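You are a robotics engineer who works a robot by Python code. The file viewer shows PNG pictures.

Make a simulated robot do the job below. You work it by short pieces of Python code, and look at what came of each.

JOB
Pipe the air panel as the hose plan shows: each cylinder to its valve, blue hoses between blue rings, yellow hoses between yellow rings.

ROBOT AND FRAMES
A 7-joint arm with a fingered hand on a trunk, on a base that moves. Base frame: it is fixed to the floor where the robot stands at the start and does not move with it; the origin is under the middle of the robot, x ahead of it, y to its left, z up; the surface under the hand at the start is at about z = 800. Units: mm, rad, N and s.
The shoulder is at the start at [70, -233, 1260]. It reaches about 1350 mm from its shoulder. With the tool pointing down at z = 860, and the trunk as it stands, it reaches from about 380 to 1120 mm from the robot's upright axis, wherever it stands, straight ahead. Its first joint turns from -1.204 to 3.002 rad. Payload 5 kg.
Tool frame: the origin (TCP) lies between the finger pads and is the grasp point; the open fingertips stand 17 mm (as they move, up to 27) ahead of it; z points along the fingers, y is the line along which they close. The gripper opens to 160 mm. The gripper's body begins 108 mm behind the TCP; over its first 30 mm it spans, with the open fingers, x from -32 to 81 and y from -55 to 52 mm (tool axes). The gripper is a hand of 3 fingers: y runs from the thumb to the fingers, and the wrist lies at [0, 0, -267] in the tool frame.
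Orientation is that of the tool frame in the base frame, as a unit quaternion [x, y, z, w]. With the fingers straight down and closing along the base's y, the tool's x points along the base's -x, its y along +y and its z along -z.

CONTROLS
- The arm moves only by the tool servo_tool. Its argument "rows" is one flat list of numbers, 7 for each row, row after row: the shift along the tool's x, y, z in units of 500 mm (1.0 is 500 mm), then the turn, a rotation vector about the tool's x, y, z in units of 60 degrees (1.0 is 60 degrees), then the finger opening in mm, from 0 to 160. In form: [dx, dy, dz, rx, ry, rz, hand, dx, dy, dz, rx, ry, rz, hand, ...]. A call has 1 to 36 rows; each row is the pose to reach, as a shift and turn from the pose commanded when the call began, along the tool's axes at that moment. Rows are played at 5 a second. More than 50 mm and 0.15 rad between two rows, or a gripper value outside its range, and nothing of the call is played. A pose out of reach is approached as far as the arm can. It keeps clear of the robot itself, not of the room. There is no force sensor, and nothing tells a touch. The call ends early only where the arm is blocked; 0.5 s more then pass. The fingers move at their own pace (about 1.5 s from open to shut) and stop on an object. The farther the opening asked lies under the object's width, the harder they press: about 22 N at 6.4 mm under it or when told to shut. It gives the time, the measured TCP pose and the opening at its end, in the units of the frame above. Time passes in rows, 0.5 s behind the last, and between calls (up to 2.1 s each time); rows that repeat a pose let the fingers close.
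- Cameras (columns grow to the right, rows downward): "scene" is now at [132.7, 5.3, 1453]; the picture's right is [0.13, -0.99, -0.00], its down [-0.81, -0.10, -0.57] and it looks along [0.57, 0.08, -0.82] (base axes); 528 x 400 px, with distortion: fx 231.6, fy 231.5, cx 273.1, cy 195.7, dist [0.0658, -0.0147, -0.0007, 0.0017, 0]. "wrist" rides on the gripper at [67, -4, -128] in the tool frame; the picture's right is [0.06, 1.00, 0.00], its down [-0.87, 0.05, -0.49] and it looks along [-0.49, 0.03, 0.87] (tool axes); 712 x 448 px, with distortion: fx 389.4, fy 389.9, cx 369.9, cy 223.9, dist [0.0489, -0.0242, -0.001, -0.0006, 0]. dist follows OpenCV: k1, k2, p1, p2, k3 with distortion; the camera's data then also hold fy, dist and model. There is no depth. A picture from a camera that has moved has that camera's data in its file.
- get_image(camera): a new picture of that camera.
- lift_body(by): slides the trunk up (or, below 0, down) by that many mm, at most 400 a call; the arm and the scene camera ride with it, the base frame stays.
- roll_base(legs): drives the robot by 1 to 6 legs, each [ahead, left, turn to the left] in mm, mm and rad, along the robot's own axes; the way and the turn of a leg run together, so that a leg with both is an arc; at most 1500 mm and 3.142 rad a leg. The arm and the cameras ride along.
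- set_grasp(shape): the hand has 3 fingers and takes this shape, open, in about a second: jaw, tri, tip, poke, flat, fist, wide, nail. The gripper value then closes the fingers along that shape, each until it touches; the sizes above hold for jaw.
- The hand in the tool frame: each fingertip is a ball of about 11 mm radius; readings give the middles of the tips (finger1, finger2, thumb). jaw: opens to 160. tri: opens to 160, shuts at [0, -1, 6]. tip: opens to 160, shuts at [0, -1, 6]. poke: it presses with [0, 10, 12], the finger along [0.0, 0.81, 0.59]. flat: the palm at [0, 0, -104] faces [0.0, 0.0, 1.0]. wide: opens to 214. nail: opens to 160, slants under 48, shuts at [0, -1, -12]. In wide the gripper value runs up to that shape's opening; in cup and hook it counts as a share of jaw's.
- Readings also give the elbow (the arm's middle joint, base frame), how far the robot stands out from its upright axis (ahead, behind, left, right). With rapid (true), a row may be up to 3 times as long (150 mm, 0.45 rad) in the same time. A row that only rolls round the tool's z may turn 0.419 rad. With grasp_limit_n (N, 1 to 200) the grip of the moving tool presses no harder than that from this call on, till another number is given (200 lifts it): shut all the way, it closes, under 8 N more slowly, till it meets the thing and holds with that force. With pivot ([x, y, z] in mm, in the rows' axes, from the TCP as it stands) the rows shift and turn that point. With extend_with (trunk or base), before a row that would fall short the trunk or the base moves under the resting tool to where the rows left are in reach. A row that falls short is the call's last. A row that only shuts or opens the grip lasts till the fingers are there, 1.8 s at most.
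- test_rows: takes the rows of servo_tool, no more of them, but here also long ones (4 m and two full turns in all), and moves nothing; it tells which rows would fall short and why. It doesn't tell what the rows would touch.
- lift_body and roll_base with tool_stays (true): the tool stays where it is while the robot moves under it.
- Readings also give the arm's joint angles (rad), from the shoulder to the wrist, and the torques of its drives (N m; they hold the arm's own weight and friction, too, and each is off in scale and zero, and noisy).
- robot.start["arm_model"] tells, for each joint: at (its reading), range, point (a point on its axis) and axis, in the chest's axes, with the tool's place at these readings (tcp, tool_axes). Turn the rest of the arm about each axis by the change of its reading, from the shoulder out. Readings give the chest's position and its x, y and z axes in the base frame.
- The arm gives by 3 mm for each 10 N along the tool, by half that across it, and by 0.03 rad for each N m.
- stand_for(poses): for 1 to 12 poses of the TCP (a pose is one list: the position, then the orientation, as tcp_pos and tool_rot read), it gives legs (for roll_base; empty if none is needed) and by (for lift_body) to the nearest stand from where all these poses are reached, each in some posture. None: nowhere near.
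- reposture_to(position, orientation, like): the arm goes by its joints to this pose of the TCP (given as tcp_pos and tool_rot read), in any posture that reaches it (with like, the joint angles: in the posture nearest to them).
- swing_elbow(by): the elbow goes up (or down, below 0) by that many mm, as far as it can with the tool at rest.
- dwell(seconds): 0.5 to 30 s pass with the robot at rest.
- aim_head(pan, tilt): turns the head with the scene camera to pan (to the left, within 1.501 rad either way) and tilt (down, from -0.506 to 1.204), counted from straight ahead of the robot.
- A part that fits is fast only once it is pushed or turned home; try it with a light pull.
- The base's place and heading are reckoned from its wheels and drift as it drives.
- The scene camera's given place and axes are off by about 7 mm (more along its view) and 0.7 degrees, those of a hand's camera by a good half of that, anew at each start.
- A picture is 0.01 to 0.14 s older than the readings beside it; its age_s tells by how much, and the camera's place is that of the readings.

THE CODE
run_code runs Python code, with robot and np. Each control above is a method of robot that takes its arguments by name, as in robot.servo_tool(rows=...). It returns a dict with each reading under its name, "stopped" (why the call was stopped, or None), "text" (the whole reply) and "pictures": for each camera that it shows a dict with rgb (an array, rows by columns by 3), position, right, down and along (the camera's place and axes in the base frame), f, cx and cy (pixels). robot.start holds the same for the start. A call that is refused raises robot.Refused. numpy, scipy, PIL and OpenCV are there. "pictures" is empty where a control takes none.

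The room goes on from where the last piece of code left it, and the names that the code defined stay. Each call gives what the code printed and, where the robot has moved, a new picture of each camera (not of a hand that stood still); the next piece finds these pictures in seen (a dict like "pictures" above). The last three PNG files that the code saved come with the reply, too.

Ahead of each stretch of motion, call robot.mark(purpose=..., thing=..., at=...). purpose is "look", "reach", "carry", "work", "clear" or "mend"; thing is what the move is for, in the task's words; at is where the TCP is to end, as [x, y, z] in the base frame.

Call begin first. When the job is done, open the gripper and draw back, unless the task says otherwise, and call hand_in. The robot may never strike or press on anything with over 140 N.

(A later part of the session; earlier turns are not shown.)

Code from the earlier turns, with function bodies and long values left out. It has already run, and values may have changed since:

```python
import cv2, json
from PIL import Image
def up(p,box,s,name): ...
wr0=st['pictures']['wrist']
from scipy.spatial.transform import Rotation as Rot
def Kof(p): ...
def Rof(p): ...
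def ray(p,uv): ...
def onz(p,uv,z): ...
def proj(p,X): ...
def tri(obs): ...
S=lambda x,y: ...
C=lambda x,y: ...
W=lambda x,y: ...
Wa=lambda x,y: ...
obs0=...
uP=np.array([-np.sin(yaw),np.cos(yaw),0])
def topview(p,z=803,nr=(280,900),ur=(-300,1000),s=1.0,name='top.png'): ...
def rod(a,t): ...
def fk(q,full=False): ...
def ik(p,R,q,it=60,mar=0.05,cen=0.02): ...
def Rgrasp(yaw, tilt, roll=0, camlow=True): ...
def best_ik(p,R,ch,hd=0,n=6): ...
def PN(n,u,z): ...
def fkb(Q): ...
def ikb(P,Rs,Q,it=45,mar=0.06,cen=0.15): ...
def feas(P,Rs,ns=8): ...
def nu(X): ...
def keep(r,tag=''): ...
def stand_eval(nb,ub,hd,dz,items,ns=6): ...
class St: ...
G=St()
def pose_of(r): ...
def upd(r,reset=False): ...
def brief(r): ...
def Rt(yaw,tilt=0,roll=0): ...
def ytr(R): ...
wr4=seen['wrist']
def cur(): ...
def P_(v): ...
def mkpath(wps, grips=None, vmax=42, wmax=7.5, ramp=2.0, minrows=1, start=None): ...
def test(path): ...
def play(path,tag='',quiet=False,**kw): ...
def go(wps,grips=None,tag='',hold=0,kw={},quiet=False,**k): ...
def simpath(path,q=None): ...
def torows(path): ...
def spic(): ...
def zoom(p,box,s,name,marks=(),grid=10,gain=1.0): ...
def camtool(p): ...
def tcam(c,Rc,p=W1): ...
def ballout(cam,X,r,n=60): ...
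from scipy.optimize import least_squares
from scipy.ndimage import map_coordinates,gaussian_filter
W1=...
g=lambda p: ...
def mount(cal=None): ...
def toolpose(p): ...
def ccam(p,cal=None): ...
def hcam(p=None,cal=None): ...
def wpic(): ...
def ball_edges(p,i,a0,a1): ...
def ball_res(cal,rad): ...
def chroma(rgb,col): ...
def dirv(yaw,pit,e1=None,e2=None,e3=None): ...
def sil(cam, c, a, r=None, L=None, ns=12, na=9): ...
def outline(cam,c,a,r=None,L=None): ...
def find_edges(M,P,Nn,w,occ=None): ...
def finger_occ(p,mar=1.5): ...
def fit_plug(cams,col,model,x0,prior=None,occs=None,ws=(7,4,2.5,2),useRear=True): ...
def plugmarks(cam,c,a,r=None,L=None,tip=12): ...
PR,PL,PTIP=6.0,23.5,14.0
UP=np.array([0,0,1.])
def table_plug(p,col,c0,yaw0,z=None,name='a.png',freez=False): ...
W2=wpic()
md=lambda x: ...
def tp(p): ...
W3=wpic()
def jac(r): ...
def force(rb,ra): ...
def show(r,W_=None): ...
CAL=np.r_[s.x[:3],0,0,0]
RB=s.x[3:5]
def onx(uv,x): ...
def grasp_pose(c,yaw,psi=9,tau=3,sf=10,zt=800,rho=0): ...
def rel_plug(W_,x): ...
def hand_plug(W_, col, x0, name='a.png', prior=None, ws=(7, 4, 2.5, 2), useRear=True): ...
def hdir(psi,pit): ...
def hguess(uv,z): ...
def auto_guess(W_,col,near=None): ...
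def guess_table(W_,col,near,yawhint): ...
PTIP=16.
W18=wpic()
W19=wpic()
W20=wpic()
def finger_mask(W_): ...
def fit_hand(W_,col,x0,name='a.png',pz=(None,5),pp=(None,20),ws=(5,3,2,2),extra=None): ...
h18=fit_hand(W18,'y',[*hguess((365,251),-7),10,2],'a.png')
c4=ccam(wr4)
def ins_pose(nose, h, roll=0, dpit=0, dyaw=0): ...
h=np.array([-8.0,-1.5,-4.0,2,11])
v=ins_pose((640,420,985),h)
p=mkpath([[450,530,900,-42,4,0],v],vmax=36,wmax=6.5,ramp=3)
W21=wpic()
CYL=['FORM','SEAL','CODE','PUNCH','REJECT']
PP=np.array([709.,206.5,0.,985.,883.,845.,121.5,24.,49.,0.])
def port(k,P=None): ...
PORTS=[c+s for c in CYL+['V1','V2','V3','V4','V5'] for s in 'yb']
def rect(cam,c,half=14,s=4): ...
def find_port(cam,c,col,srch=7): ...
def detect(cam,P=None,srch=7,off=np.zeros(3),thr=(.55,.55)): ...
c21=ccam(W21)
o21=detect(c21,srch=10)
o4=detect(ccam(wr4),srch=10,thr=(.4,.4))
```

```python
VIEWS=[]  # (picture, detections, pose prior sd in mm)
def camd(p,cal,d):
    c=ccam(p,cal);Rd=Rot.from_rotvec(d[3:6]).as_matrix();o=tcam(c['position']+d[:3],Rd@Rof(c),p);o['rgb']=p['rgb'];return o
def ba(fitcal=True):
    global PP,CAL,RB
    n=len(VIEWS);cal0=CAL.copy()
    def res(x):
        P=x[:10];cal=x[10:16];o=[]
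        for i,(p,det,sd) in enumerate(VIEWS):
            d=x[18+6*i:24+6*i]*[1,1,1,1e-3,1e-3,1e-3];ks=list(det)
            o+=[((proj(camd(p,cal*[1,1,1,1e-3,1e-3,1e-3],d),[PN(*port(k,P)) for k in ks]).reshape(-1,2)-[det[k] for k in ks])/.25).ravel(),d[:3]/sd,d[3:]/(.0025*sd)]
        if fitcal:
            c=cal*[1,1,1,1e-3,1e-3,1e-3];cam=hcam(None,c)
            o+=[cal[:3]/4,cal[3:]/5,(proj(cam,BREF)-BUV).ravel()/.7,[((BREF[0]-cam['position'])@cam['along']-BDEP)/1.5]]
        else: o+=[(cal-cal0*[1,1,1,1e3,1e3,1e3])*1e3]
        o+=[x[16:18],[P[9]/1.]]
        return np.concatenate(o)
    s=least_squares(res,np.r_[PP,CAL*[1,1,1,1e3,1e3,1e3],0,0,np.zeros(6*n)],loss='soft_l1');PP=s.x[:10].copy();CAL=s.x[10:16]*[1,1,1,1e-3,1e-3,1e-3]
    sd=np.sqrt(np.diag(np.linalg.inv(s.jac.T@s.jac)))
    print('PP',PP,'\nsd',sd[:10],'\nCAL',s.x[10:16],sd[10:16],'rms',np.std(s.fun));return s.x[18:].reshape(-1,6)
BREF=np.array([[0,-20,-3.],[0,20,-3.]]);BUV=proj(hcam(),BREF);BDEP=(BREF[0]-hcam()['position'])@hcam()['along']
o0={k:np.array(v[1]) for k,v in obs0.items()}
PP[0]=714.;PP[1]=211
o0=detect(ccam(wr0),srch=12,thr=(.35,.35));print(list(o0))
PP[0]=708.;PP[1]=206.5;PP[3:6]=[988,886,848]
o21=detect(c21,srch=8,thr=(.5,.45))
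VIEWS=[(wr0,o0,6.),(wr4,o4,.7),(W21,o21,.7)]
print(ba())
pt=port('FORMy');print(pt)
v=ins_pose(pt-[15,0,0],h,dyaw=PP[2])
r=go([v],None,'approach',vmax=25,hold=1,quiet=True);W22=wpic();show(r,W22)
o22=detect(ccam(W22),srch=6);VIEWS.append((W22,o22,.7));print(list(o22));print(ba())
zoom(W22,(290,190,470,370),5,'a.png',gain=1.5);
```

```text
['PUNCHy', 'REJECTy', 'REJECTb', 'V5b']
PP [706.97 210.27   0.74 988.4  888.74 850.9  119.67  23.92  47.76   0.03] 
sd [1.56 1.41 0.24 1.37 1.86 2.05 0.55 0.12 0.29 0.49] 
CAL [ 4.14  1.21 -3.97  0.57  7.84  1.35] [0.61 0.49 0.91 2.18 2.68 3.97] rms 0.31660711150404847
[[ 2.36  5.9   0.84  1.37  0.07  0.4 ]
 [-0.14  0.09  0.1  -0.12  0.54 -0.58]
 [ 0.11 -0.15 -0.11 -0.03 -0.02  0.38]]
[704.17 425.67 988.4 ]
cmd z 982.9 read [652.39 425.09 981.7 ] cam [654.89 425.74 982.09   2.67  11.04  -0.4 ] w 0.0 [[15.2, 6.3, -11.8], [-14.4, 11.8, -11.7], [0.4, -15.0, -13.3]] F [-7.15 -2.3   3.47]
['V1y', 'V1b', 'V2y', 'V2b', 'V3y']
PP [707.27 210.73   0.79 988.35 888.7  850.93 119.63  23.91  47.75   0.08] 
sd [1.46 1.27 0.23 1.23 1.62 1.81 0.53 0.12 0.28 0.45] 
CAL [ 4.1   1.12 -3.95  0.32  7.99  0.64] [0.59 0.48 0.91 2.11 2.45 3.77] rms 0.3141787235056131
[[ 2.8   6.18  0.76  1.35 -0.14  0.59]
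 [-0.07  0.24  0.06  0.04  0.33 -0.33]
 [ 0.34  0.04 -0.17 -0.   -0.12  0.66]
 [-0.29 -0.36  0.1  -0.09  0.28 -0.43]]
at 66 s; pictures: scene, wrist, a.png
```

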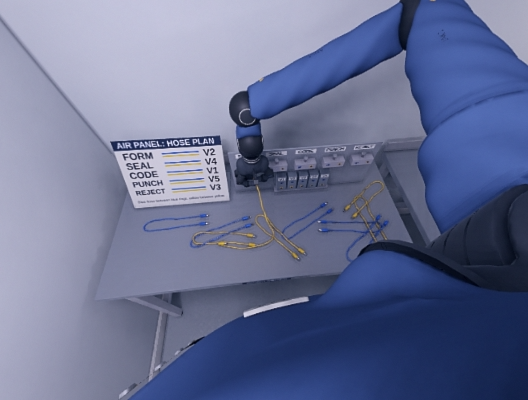

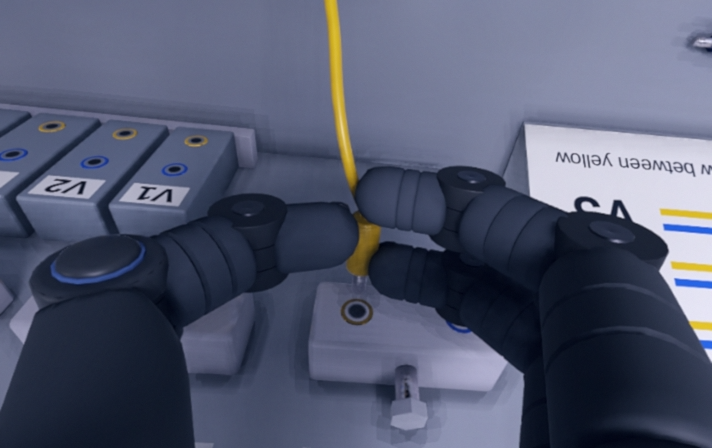

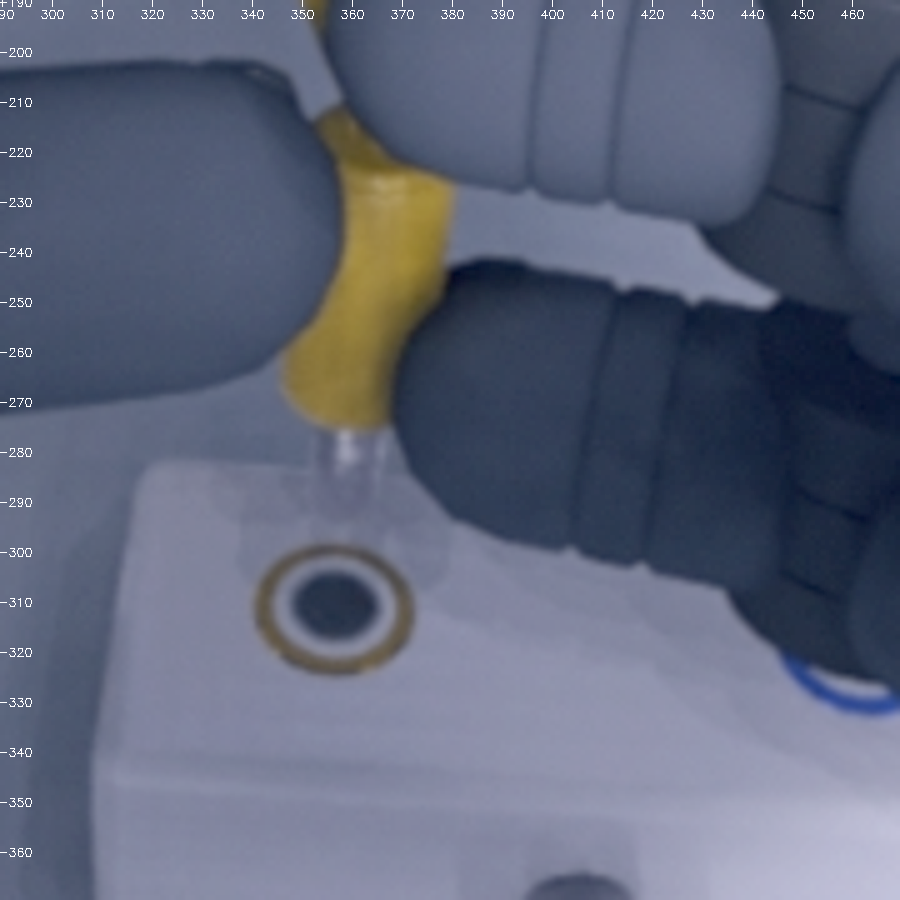

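```python
def find_port(cam,c,col,srch=7):
    im,g=rect(cam,c,srch+9);im=im.astype(np.float32);gg=np.arange(-9,9.01,.25);rr=np.hypot(*np.meshgrid(gg,gg))
    Th=gaussian_filter((rr<3.7)*1.-(rr>=3.7)*(rr<5.7)*.4+((rr>5.7)&(rr<7.6))*.15,2).astype(np.float32);Tr=gaussian_filter(((rr>5.7)&(rr<7.6))*1.,2).astype(np.float32)
    a=cv2.matchTemplate(-im.mean(2),Th,cv2.TM_CCOEFF_NORMED);b=cv2.matchTemplate(chroma(im,col).astype(np.float32),Tr,cv2.TM_CCOEFF_NORMED)
    sc=a+b;i,j=np.unravel_index(sc.argmax(),sc.shape)
    if min(i,j)==0 or max(i,j)==len(sc)-1:return None,0,0
    f=lambda l,m,r:.5*(l-r)/(l-2*m+r)
    di=i+f(*sc[i-1:i+2,j]);dj=j+f(*sc[i,j-1:j+2])
    return proj(cam,PN(c[0],c[1]+srch-dj/4,c[2]+srch-di/4)),a[i,j],b[i,j]
for i,(p_,det,sd) in enumerate(VIEWS):
    off=np.array([4,0,0.]) if i==0 else np.zeros(3)
    VIEWS[i]=(p_,detect(ccam(p_),srch=12 if i==0 else 5,off=off,thr=(.45,.45)),sd);print(list(VIEWS[i][1]))
def ba(fitcal=True,quiet=False):
    global PP,CAL
    n=len(VIEWS);cal0=CAL.copy();sc=np.array([1,1,1,1e-3,1e-3,1e-3])
    def res(x):
        P=x[:10];cal=x[10:16];o=[]
        for i,(p,det,sd) in enumerate(VIEWS):
            d=x[16+6*i:22+6*i]*sc;ks=list(det)
            o+=[((proj(camd(p,cal*sc,d),[PN(*port(k,P)) for k in ks]).reshape(-1,2)-[det[k] for k in ks])/.2).ravel(),d[:3]/sd,d[3:]/(.002*sd)]
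        if fitcal:
            cam=hcam(None,cal*sc);o+=[cal[:3]/4,cal[3:]/5,(proj(cam,BREF)-BUV).ravel()/.5,[((BREF[0]-cam['position'])@cam['along']-BDEP)/1.]]
        else: o+=[(cal-cal0/sc)*1e3]
        o+=[(P[6:]-[120,24,48,0])/.02]
        return np.concatenate(o)
    s=least_squares(res,np.r_[PP,CAL/sc,np.zeros(6*n)],loss='soft_l1');PP=s.x[:10].copy();CAL=s.x[10:16]*sc
    sd=np.sqrt(np.diag(np.linalg.inv(s.jac.T@s.jac)))
    print('PP',PP,'\nsd',sd[:6],'\nCAL',s.x[10:16],sd[10:16],'rms',np.std(s.fun));return s.x[16:].reshape(-1,6)
print(ba())
def locate(W_,srch=4,thr=(.5,.5),extra={},quiet=False):
    # true tool pose in the panel model from the ports seen
    det=detect(ccam(W_),srch=srch,thr=thr);det.update(extra);ks=list(det);sc=np.array([1,1,1,1e-3,1e-3,1e-3]);d=np.zeros(6)
    if ks:
        res=lambda x:np.r_[((proj(camd(W_,CAL,x*sc),[PN(*port(k)) for k in ks]).reshape(-1,2)-[det[k] for k in ks])/.2).ravel(),x[:3]/1.,x[3:]/1.5]
        s=least_squares(res,d,loss='soft_l1');d=s.x
        if not quiet:print('locate',ks,d,'rms',round(np.std(s.fun),2))
    cam=camd(W_,CAL,d*sc);c,Rc=mount();R=Rof(cam)@Rc.T;W_['det']=det;W_['true']=(cam['position']-R@c,R);W_['cam']=cam;return W_['true']
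def nose_of(h): return np.array(h[:3])+hdir(h[3],h[4])*(PL/2+PTIP)
def offs(W_,k,h):
    t,R=W_['true'];d=nu(t+R@nose_of(h))-port(k);a=nu(R@hdir(h[3],h[4]))
    print('nose - port',d,'plug yaw,pitch',round(np.degrees(np.arctan2(a[1],a[0]))-PP[2],1),round(np.degrees(np.arcsin(a[2])),1));return d
def nosemarks(cam,h):
    c=np.array(h[:3]);a=hdir(h[3],h[4]);return [proj(cam,q) for q in sil(cam,c,a)]+[proj(cam,q) for q in sil(cam,c+a*(PL/2+PTIP/2),a,3.0,PTIP)[:3]]
locate(W22);offs(W22,'FORMy',h)
zoom(W21,(310,200,410,320),8,'a.png',nosemarks(hcam(),h),gain=1.5);zoom(W21,(310,200,410,320),8,'b.png',gain=1.5);
```

```text
[]
['FORMy', 'FORMb', 'SEALy', 'SEALb']
['FORMy', 'FORMb', 'SEALb', 'V2y', 'V2b', 'V3y', 'V3b', 'V4y']
['FORMy', 'V1y', 'V1b', 'V2y', 'V2b', 'V3y']
Traceback (most recent call last):
  File "code38", line 29, in <module>
    print(ba())
          ~~^^
  File "code38", line 26, in ba
    s=least_squares(res,np.r_[PP,CAL/sc,np.zeros(6*n)],loss='soft_l1');PP=s.x[:10].copy();CAL=s.x[10:16]*sc
  File "code38", line 20, in res
    o+=[((proj(camd(p,cal*sc,d),[PN(*port(k,P)) for k in ks]).reshape(-1,2)-[det[k] for k in ks])/.2).ravel(),d[:3]/sd,d[3:]/(.002*sd)]
          ~~~~^^^^^^^^^^^^^^^^^^^^^^^^^^^^^^^^^^^^^^^^^^^^^^^
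  File "code2", line 13, in proj
    X=np.atleast_2d(np.array(X,float)); c=(X-p['position'])@Rof(p)
                                           ~^~~~~~~~~~~~~~
ValueError: operands could not be broadcast together with shapes (1,0) (3,)
at 66 s; pictures: none, as the robot has not moved
```

```python
VIEWS[0]=(wr0,{k:np.array(v[1]) for k,v in obs0.items()},6.);VIEWS[1]=(wr4,o4,.7)
print(ba())
def locate(W_,srch=4,thr=(.5,.5),extra={},quiet=False):
    det=detect(ccam(W_),srch=srch,thr=thr);det.update(extra);ks=list(det);sc=np.array([1,1,1,1e-3,1e-3,1e-3]);d=np.zeros(6)
    if ks:
        res=lambda x:np.r_[((proj(camd(W_,CAL,x*sc),[PN(*port(k)) for k in ks]).reshape(-1,2)-[det[k] for k in ks])/.2).ravel(),x[:3]/1.,x[3:]/1.5]
        s=least_squares(res,d,loss='soft_l1');d=s.x
        if not quiet:print('locate',ks,d,'rms',round(np.std(s.fun),2))
    cam=camd(W_,CAL,d*sc);c,Rc=mount();R=Rof(cam)@Rc.T;W_['det']=det;W_['true']=(cam['position']-R@c,R);W_['cam']=cam;return W_['true']
def nose_of(h): return np.array(h[:3])+hdir(h[3],h[4])*(PL/2+PTIP)
def offs(W_,k,h):
    t,R=W_['true'];d=nu(t+R@nose_of(h))-port(k);a=nu(R@hdir(h[3],h[4]))
    print('nose - port',d,'plug yaw,pitch',round(np.degrees(np.arctan2(a[1],a[0]))-PP[2],1),round(np.degrees(np.arcsin(a[2])),1));return d
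def nosemarks(cam,h):
    c=np.array(h[:3]);a=hdir(h[3],h[4]);return [proj(cam,q) for q in sil(cam,c,a)]+[proj(cam,q) for q in sil(cam,c+a*(PL/2+PTIP/2),a,3.0,PTIP)[:3]]
locate(W22);offs(W22,'FORMy',h)
md=lambda x:(PN(*x[:3]),dirv(x[3],0),x[4],x[5])
print(fit_plug([ccam(W1),ccam(W2),ccam(W3)],'y',md,[421,563,806,-73,6,23.5],occs=[finger_occ(W1),finger_occ(W2),finger_occ(W3)]))
Image.fromarray(np.hstack([zoom(W21,(325,200,405,320),8,None,nosemarks(hcam(),h),gain=1.5),zoom(W21,(325,200,405,320),8,None,gain=1.5)])).save('a.png')
h18=fit_hand(W18,'y',h18,None)
Image.fromarray(np.hstack([zoom(W18,(325,200,405,320),8,None,nosemarks(hcam(),h18),gain=1.5),zoom(W18,(325,200,405,320),8,None,gain=1.5)])).save('b.png')
```

```text
PP [707.89 209.87   0.81 987.67 887.72 849.74 120.    24.    48.    -0.01] 
sd [1.11 0.57 0.2  0.81 0.91 0.96] 
CAL [ 4.22  1.08 -4.14  0.15  7.89  0.39] [0.41 0.4  0.63 1.58 1.72 3.46] rms 0.6032890953772581
[[ 2.94  4.86  0.22  0.91 -0.04  0.68]
 [ 0.02  0.26  0.27  0.12  0.09 -0.2 ]
 [ 0.32 -0.15 -0.68 -0.23  0.    0.52]
 [-0.4  -0.16  0.25  0.12  0.25 -0.4 ]]
locate ['FORMy', 'V1y', 'V1b', 'V2y', 'V2b', 'V3y'] [-0.52 -0.19  0.3   0.29  0.04 -0.1 ] rms 0.21
nose - port [-15.49  -1.24   0.2 ] plug yaw,pitch -0.1 0.0
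[419.77 564.07 805.64 -73.13   6.07  22.91]
in hand [-11.26  -0.06  -6.02  11.1   -0.69] sd [0.28 0.03 0.43 0.27 1.25] rms 0.2 n 69 0 nose [-38.49  -5.4   -6.35]
at 66 s; pictures: a.png, b.png
```

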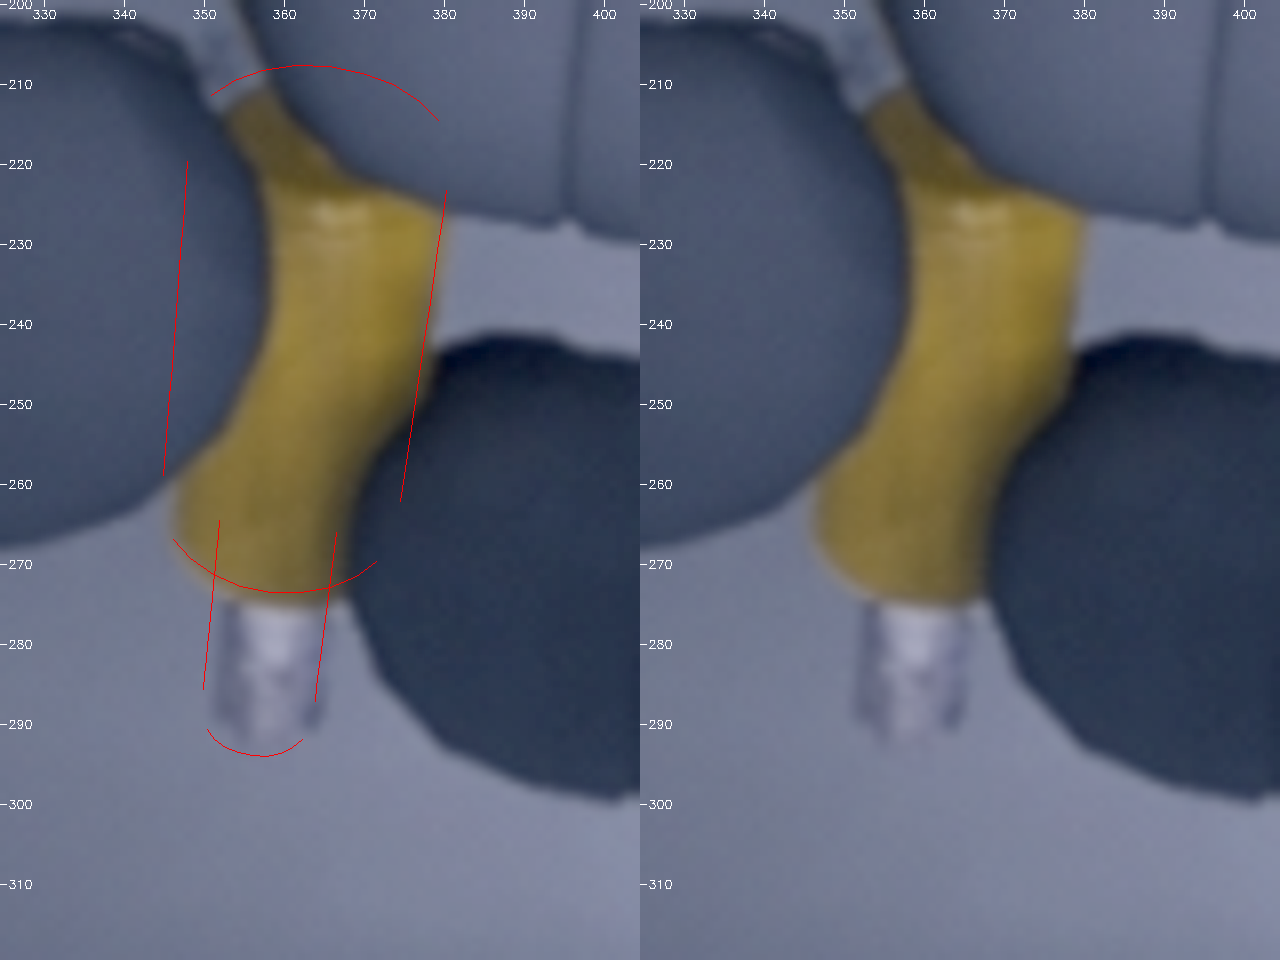

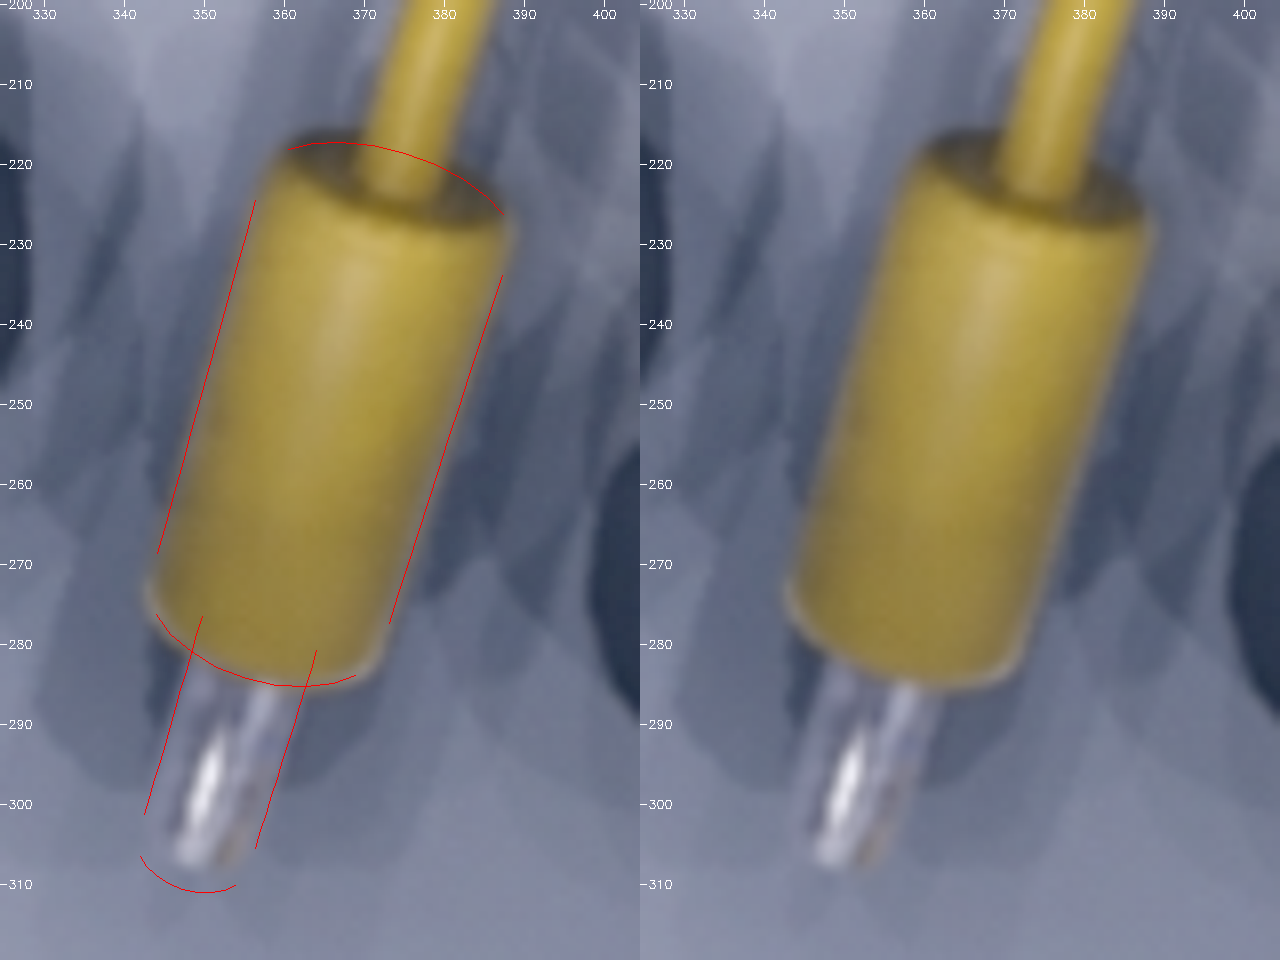

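```python
PTIP=15.
h=np.array([-8.7,-1.0,-4.3,2,11.5]);d=offs(W22,'FORMy',h)
def stepto(W_,k,h,want,tag='step',grip=None,**kw):
    # move so that the nose comes to port + want (n,u,z), from the picture W_
    t,R=W_['true'];d=nu(t+R@nose_of(h))-port(k);v=cur();v[:3]+=np.array(want)-d
    return go([v],None if grip is None else [grip],tag,quiet=True,**kw)
def look(k,h,name='a.png',ref=None,box=(310,200,410,330),marks=True):
    W_=wpic();locate(W_);d=offs(W_,k,h)
    print('  cmd-true',cur()[:3]-nu(W_['true'][0]),'w',G.r['gripper_width'],G.r['fingertips'],'F',force(G.r,ref) if ref else '')
    if name:
        ring=[proj(W_['cam'],[PN(*port(k))+r_*(np.cos(t)*uP+np.sin(t)*UP) for t in np.linspace(0,6.29,30)]) for r_ in(3.7,)]
        Image.fromarray(np.hstack([zoom(W_,box,7,None,nosemarks(hcam(),h)+ring,gain=1.5),zoom(W_,box,7,None,gain=1.5)])).save(name)
    return W_
robot.mark(purpose='work',thing='push the yellow plug into FORM yellow port',at=list(PN(682,426,982)))
r=stepto(W22,'FORMy',h,(-2,0,0),vmax=8);rb=r;W23=look('FORMy',h,'a.png')
r=stepto(W23,'FORMy',h,(3,0,0),vmax=3);W24=look('FORMy',h,'b.png',rb)
```

```text
nose - port [-15.88  -0.72   0.39] plug yaw,pitch -0.1 -0.5
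locate ['V1y', 'V1b', 'V2y', 'V2b', 'V3y'] [ 0.59 -0.45  0.4  -0.53 -0.09 -0.22] rms 0.3
nose - port [-1.84  1.25  0.96] plug yaw,pitch -0.1 -0.4
  cmd-true [-0.33 -0.18 -0.39] w 0.0 [[15.2, 6.3, -11.8], [-14.4, 11.8, -11.7], [0.4, -15.0, -13.3]] F 
locate ['V1y', 'V1b', 'V2y', 'V2b', 'V3y'] [ 0.45  0.49  0.46 -0.18  0.37  0.02] rms 0.28
nose - port [ 2.02 -0.58 -0.97] plug yaw,pitch -0.1 -0.4
  cmd-true [0.64 0.39 0.61] w 0.0 [[15.2, 6.3, -11.8], [-14.4, 11.8, -11.7], [-0.6, -14.7, -12.6]] F [-1.57  3.68 -4.89]
at 68 s; pictures: scene, wrist, a.png, b.png
```

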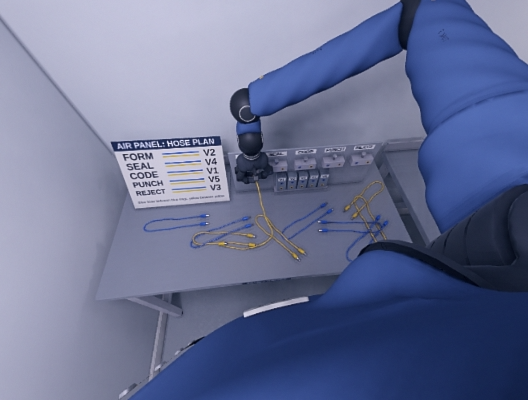

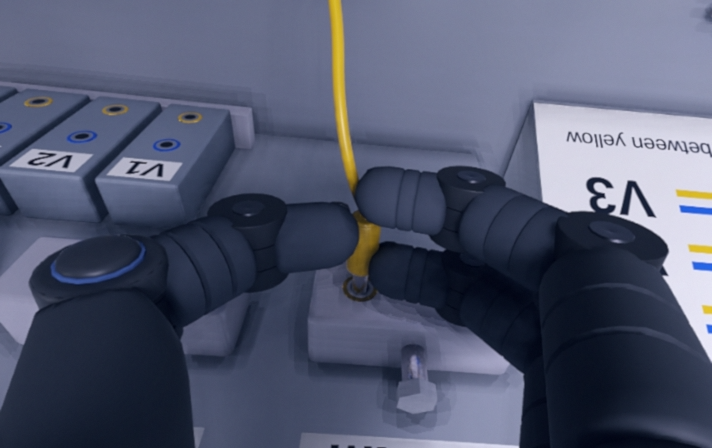

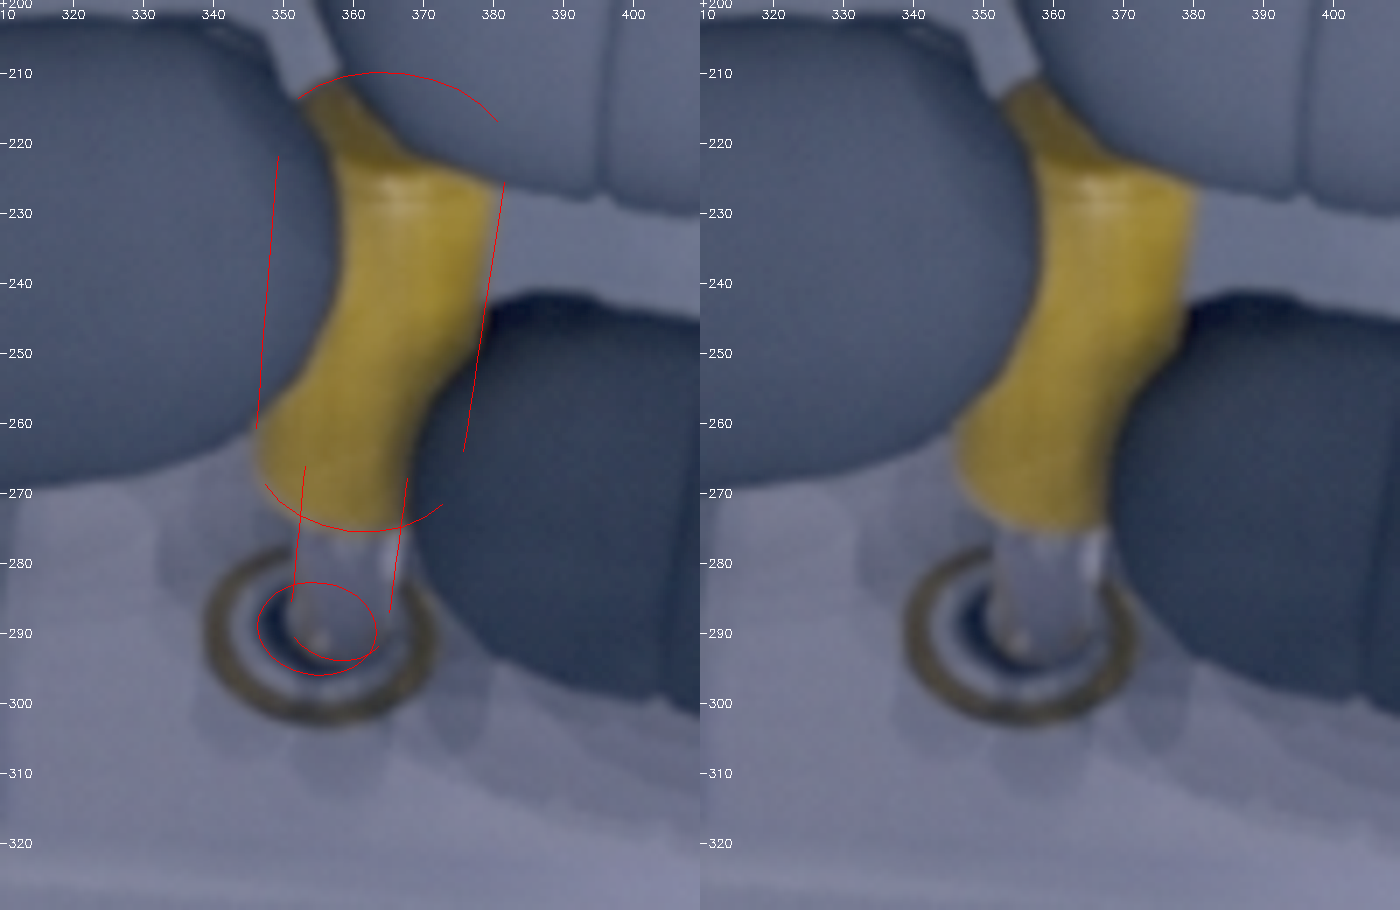

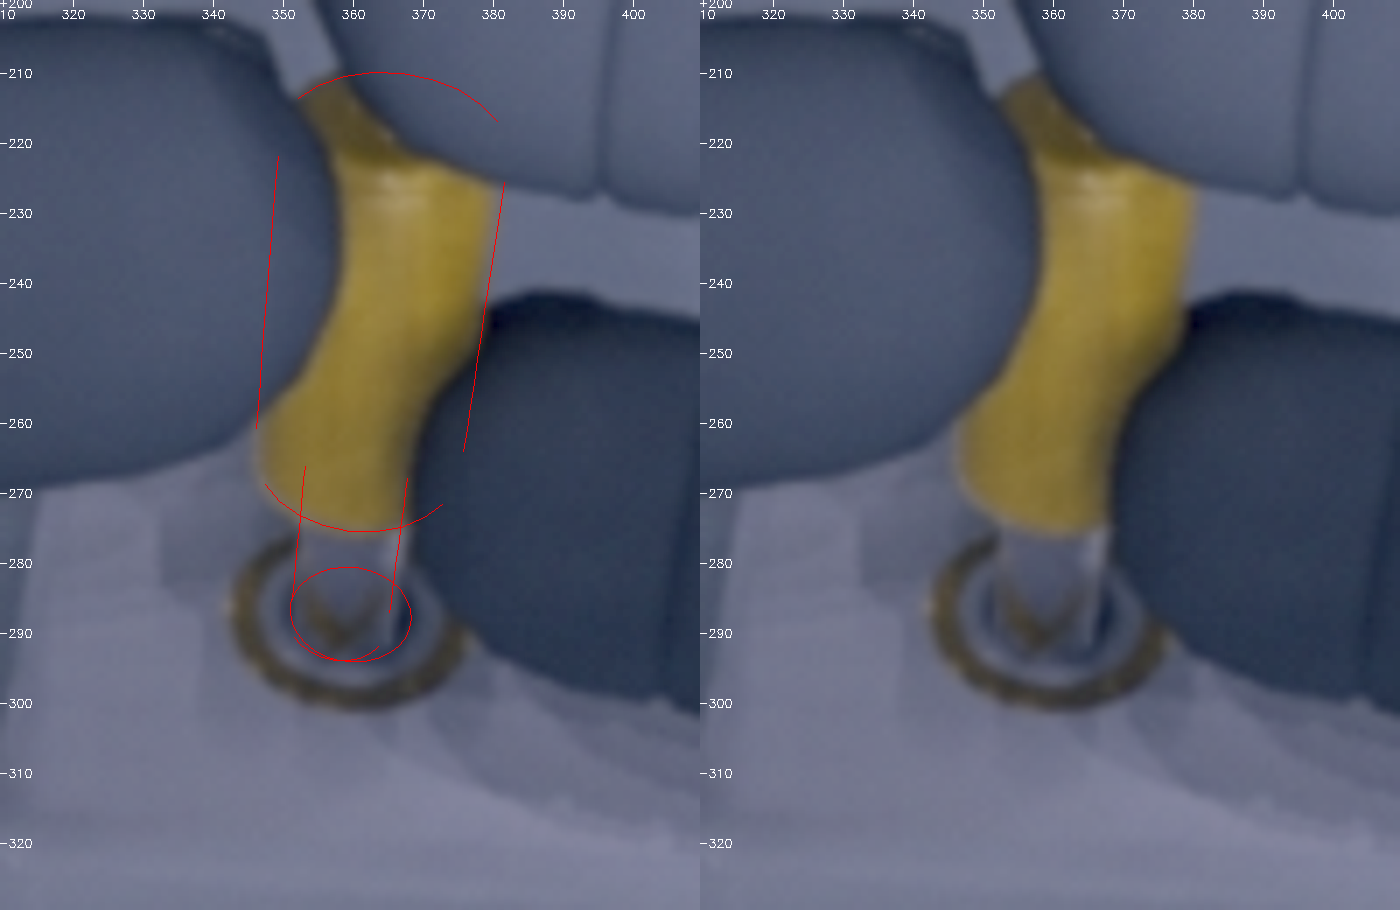

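```python
v=cur();v[:3]+=[6.5,0.3,0.3];r=go([v],None,'in',vmax=3,quiet=True);W25=look('FORMy',h,'a.png',rb)
```

```text
locate ['V1y', 'V1b', 'V2y', 'V2b', 'V3y'] [ 0.49  0.48  1.4  -0.32 -0.23  0.24] rms 0.39
nose - port [ 5.79 -0.66 -1.75] plug yaw,pitch -0.1 -0.5
  cmd-true [3.39 0.76 1.63] w 0.0 [[15.0, 4.5, -11.9], [-14.4, 11.8, -11.7], [-0.6, -14.7, -12.6]] F [-14.11   1.62  -1.8 ]
at 70 s; pictures: scene, wrist, a.png
```

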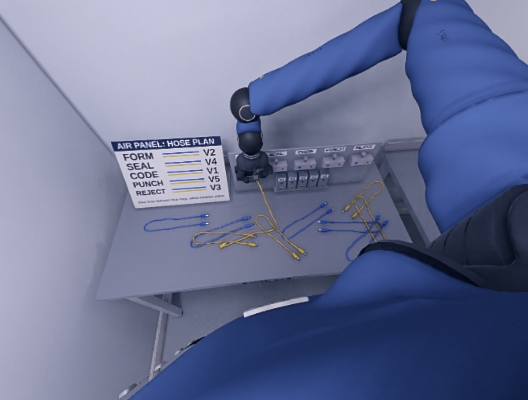

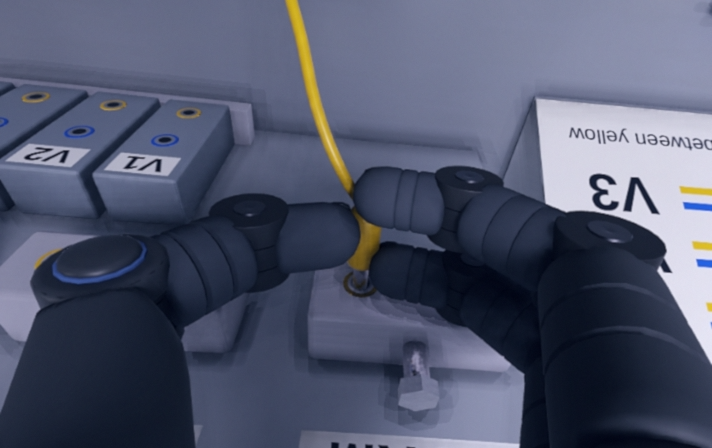

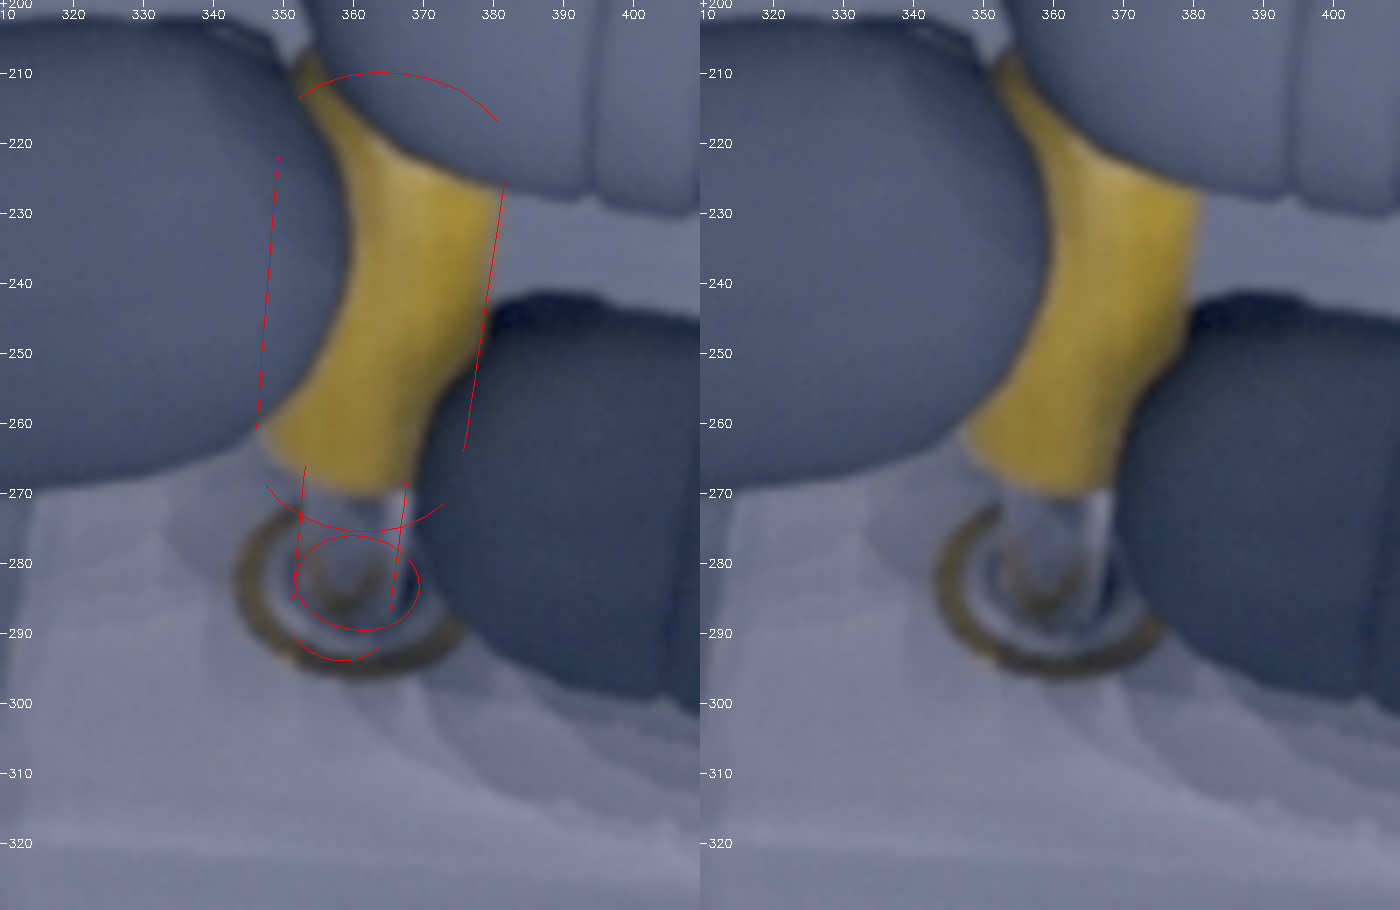

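```python
h=np.array([-6.8,-0.9,-4.8,2,10.]);
v=cur();v[:3]+=[-3.5,0.4,-1.5];r=go([v],None,'ease',vmax=3,quiet=True);W26=look('FORMy',h,'a.png',rb)
v=cur();v[:3]+=[3,0,0];r=go([v],None,'in',vmax=3,quiet=True);W27=look('FORMy',h,'b.png',rb)
```

```text
locate ['V1y', 'V1b', 'V2y', 'V2b', 'V3y'] [ 0.67  0.55  0.14  0.1  -0.19  0.24] rms 0.21
nose - port [ 3.    0.08 -1.33] plug yaw,pitch -0.1 1.0
  cmd-true [0.71 0.43 0.55] w 0.0 [[15.0, 4.5, -11.9], [-15.1, 12.4, -11.5], [-0.6, -14.7, -12.6]] F [-5.94 -0.18 -3.64]
locate ['V1y', 'V1b', 'V2y', 'V2b', 'V3y'] [ 0.63  0.56  0.15  0.1  -0.26  0.31] rms 0.21
nose - port [ 3.42  0.16 -1.67] plug yaw,pitch -0.1 1.0
  cmd-true [3.29 0.36 0.88] w 0.0 [[15.0, 4.5, -11.9], [-15.6, 11.7, -12.4], [-0.6, -14.7, -12.6]] F [-8.6  -0.03 -5.16]
at 71 s; pictures: scene, wrist, a.png, b.png
```

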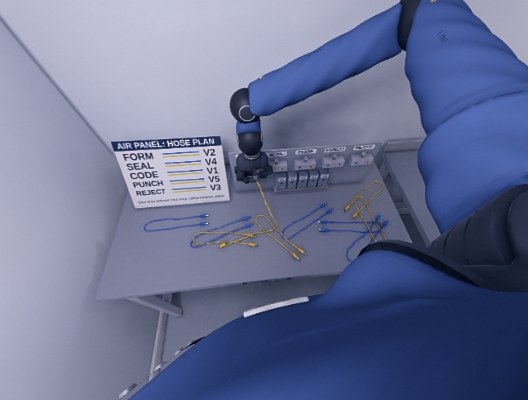

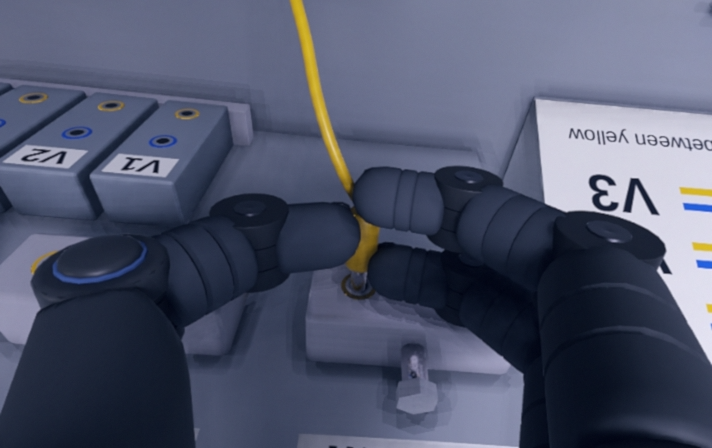

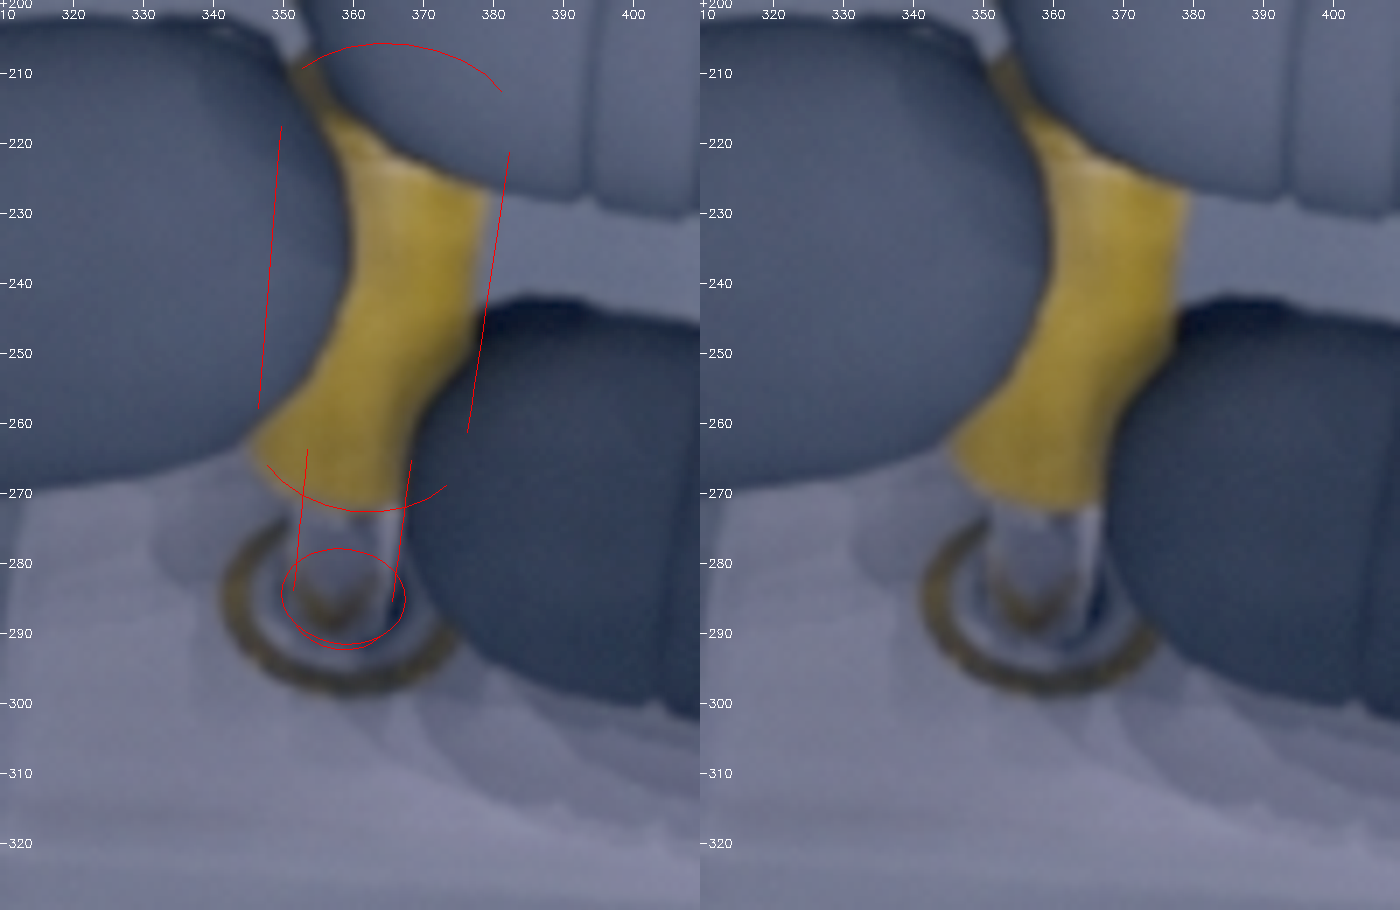

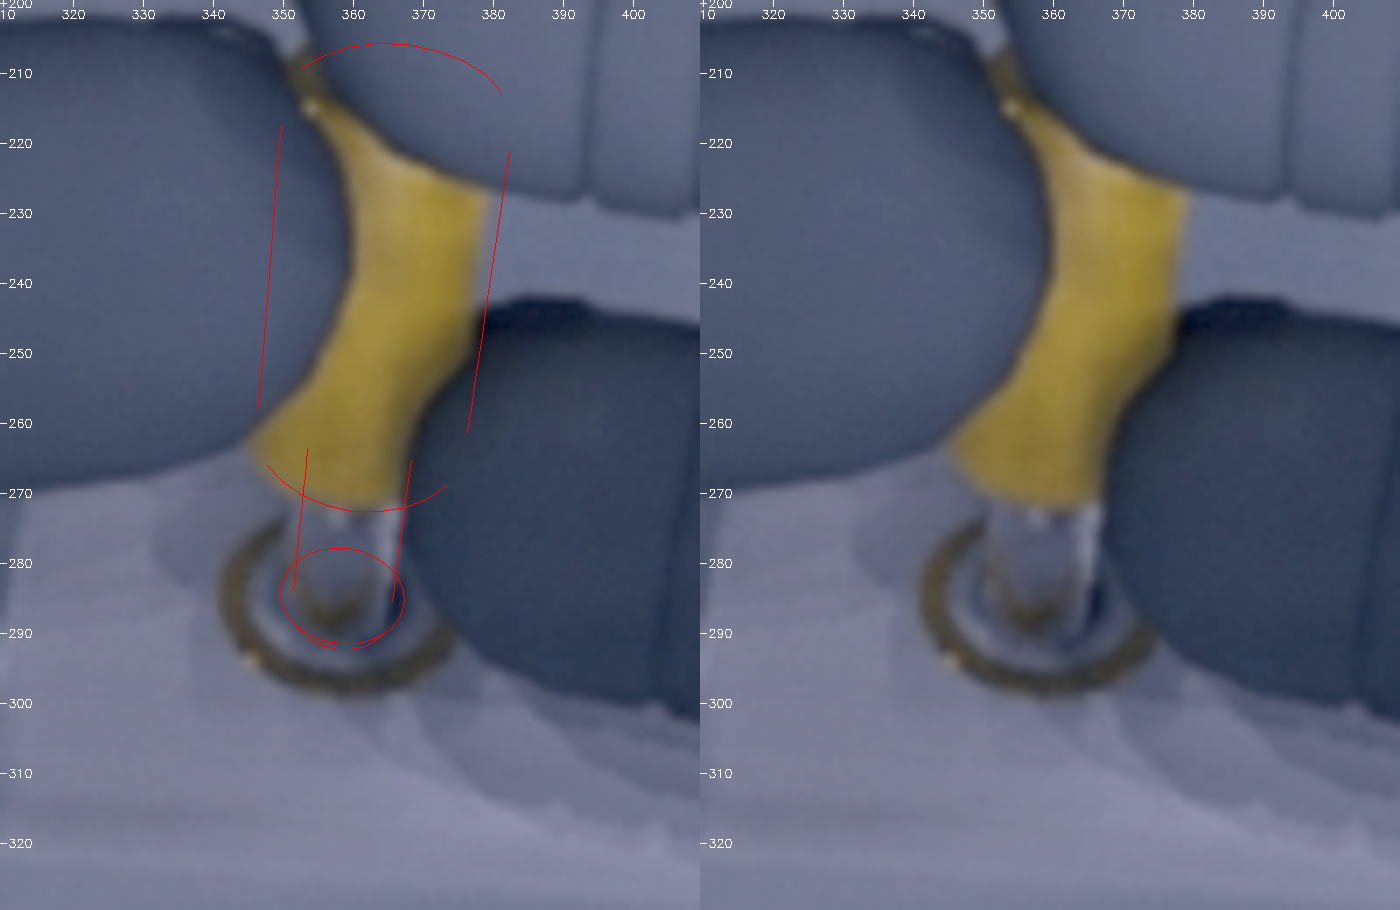

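```python
def along_ray(h,dn):
    # shift the in-hand plug along the camera ray through its nose
    v=nose_of(h)-hcam()['position'];v/=np.linalg.norm(v);g=np.array(h,float);g[:3]+=v*dn;return g
v=cur();v[:3]+=[-6.5,0,0];r=go([v],None,'back',vmax=4,quiet=True);rb=r
h=along_ray(np.array([-6.8,-1.3,-4.8,2,10.]),-3.5);print(h)
W28=look('FORMy',h,'a.png',rb)
```

```text
[-4.63 -1.32 -7.55  2.   10.  ]
locate ['V1y', 'V1b', 'V2y', 'V2b', 'V3y'] [-0.21 -0.96 -0.09  0.32 -0.23 -0.35] rms 0.28
nose - port [-1.05 -0.58  1.84] plug yaw,pitch -0.1 1.1
  cmd-true [-1.38  0.57 -0.33] w 0.0 [[15.0, 4.5, -11.9], [-15.6, 11.7, -12.4], [-0.6, -14.7, -12.6]] F [ 0.  0. -0.]
at 73 s; pictures: scene, wrist, a.png
```

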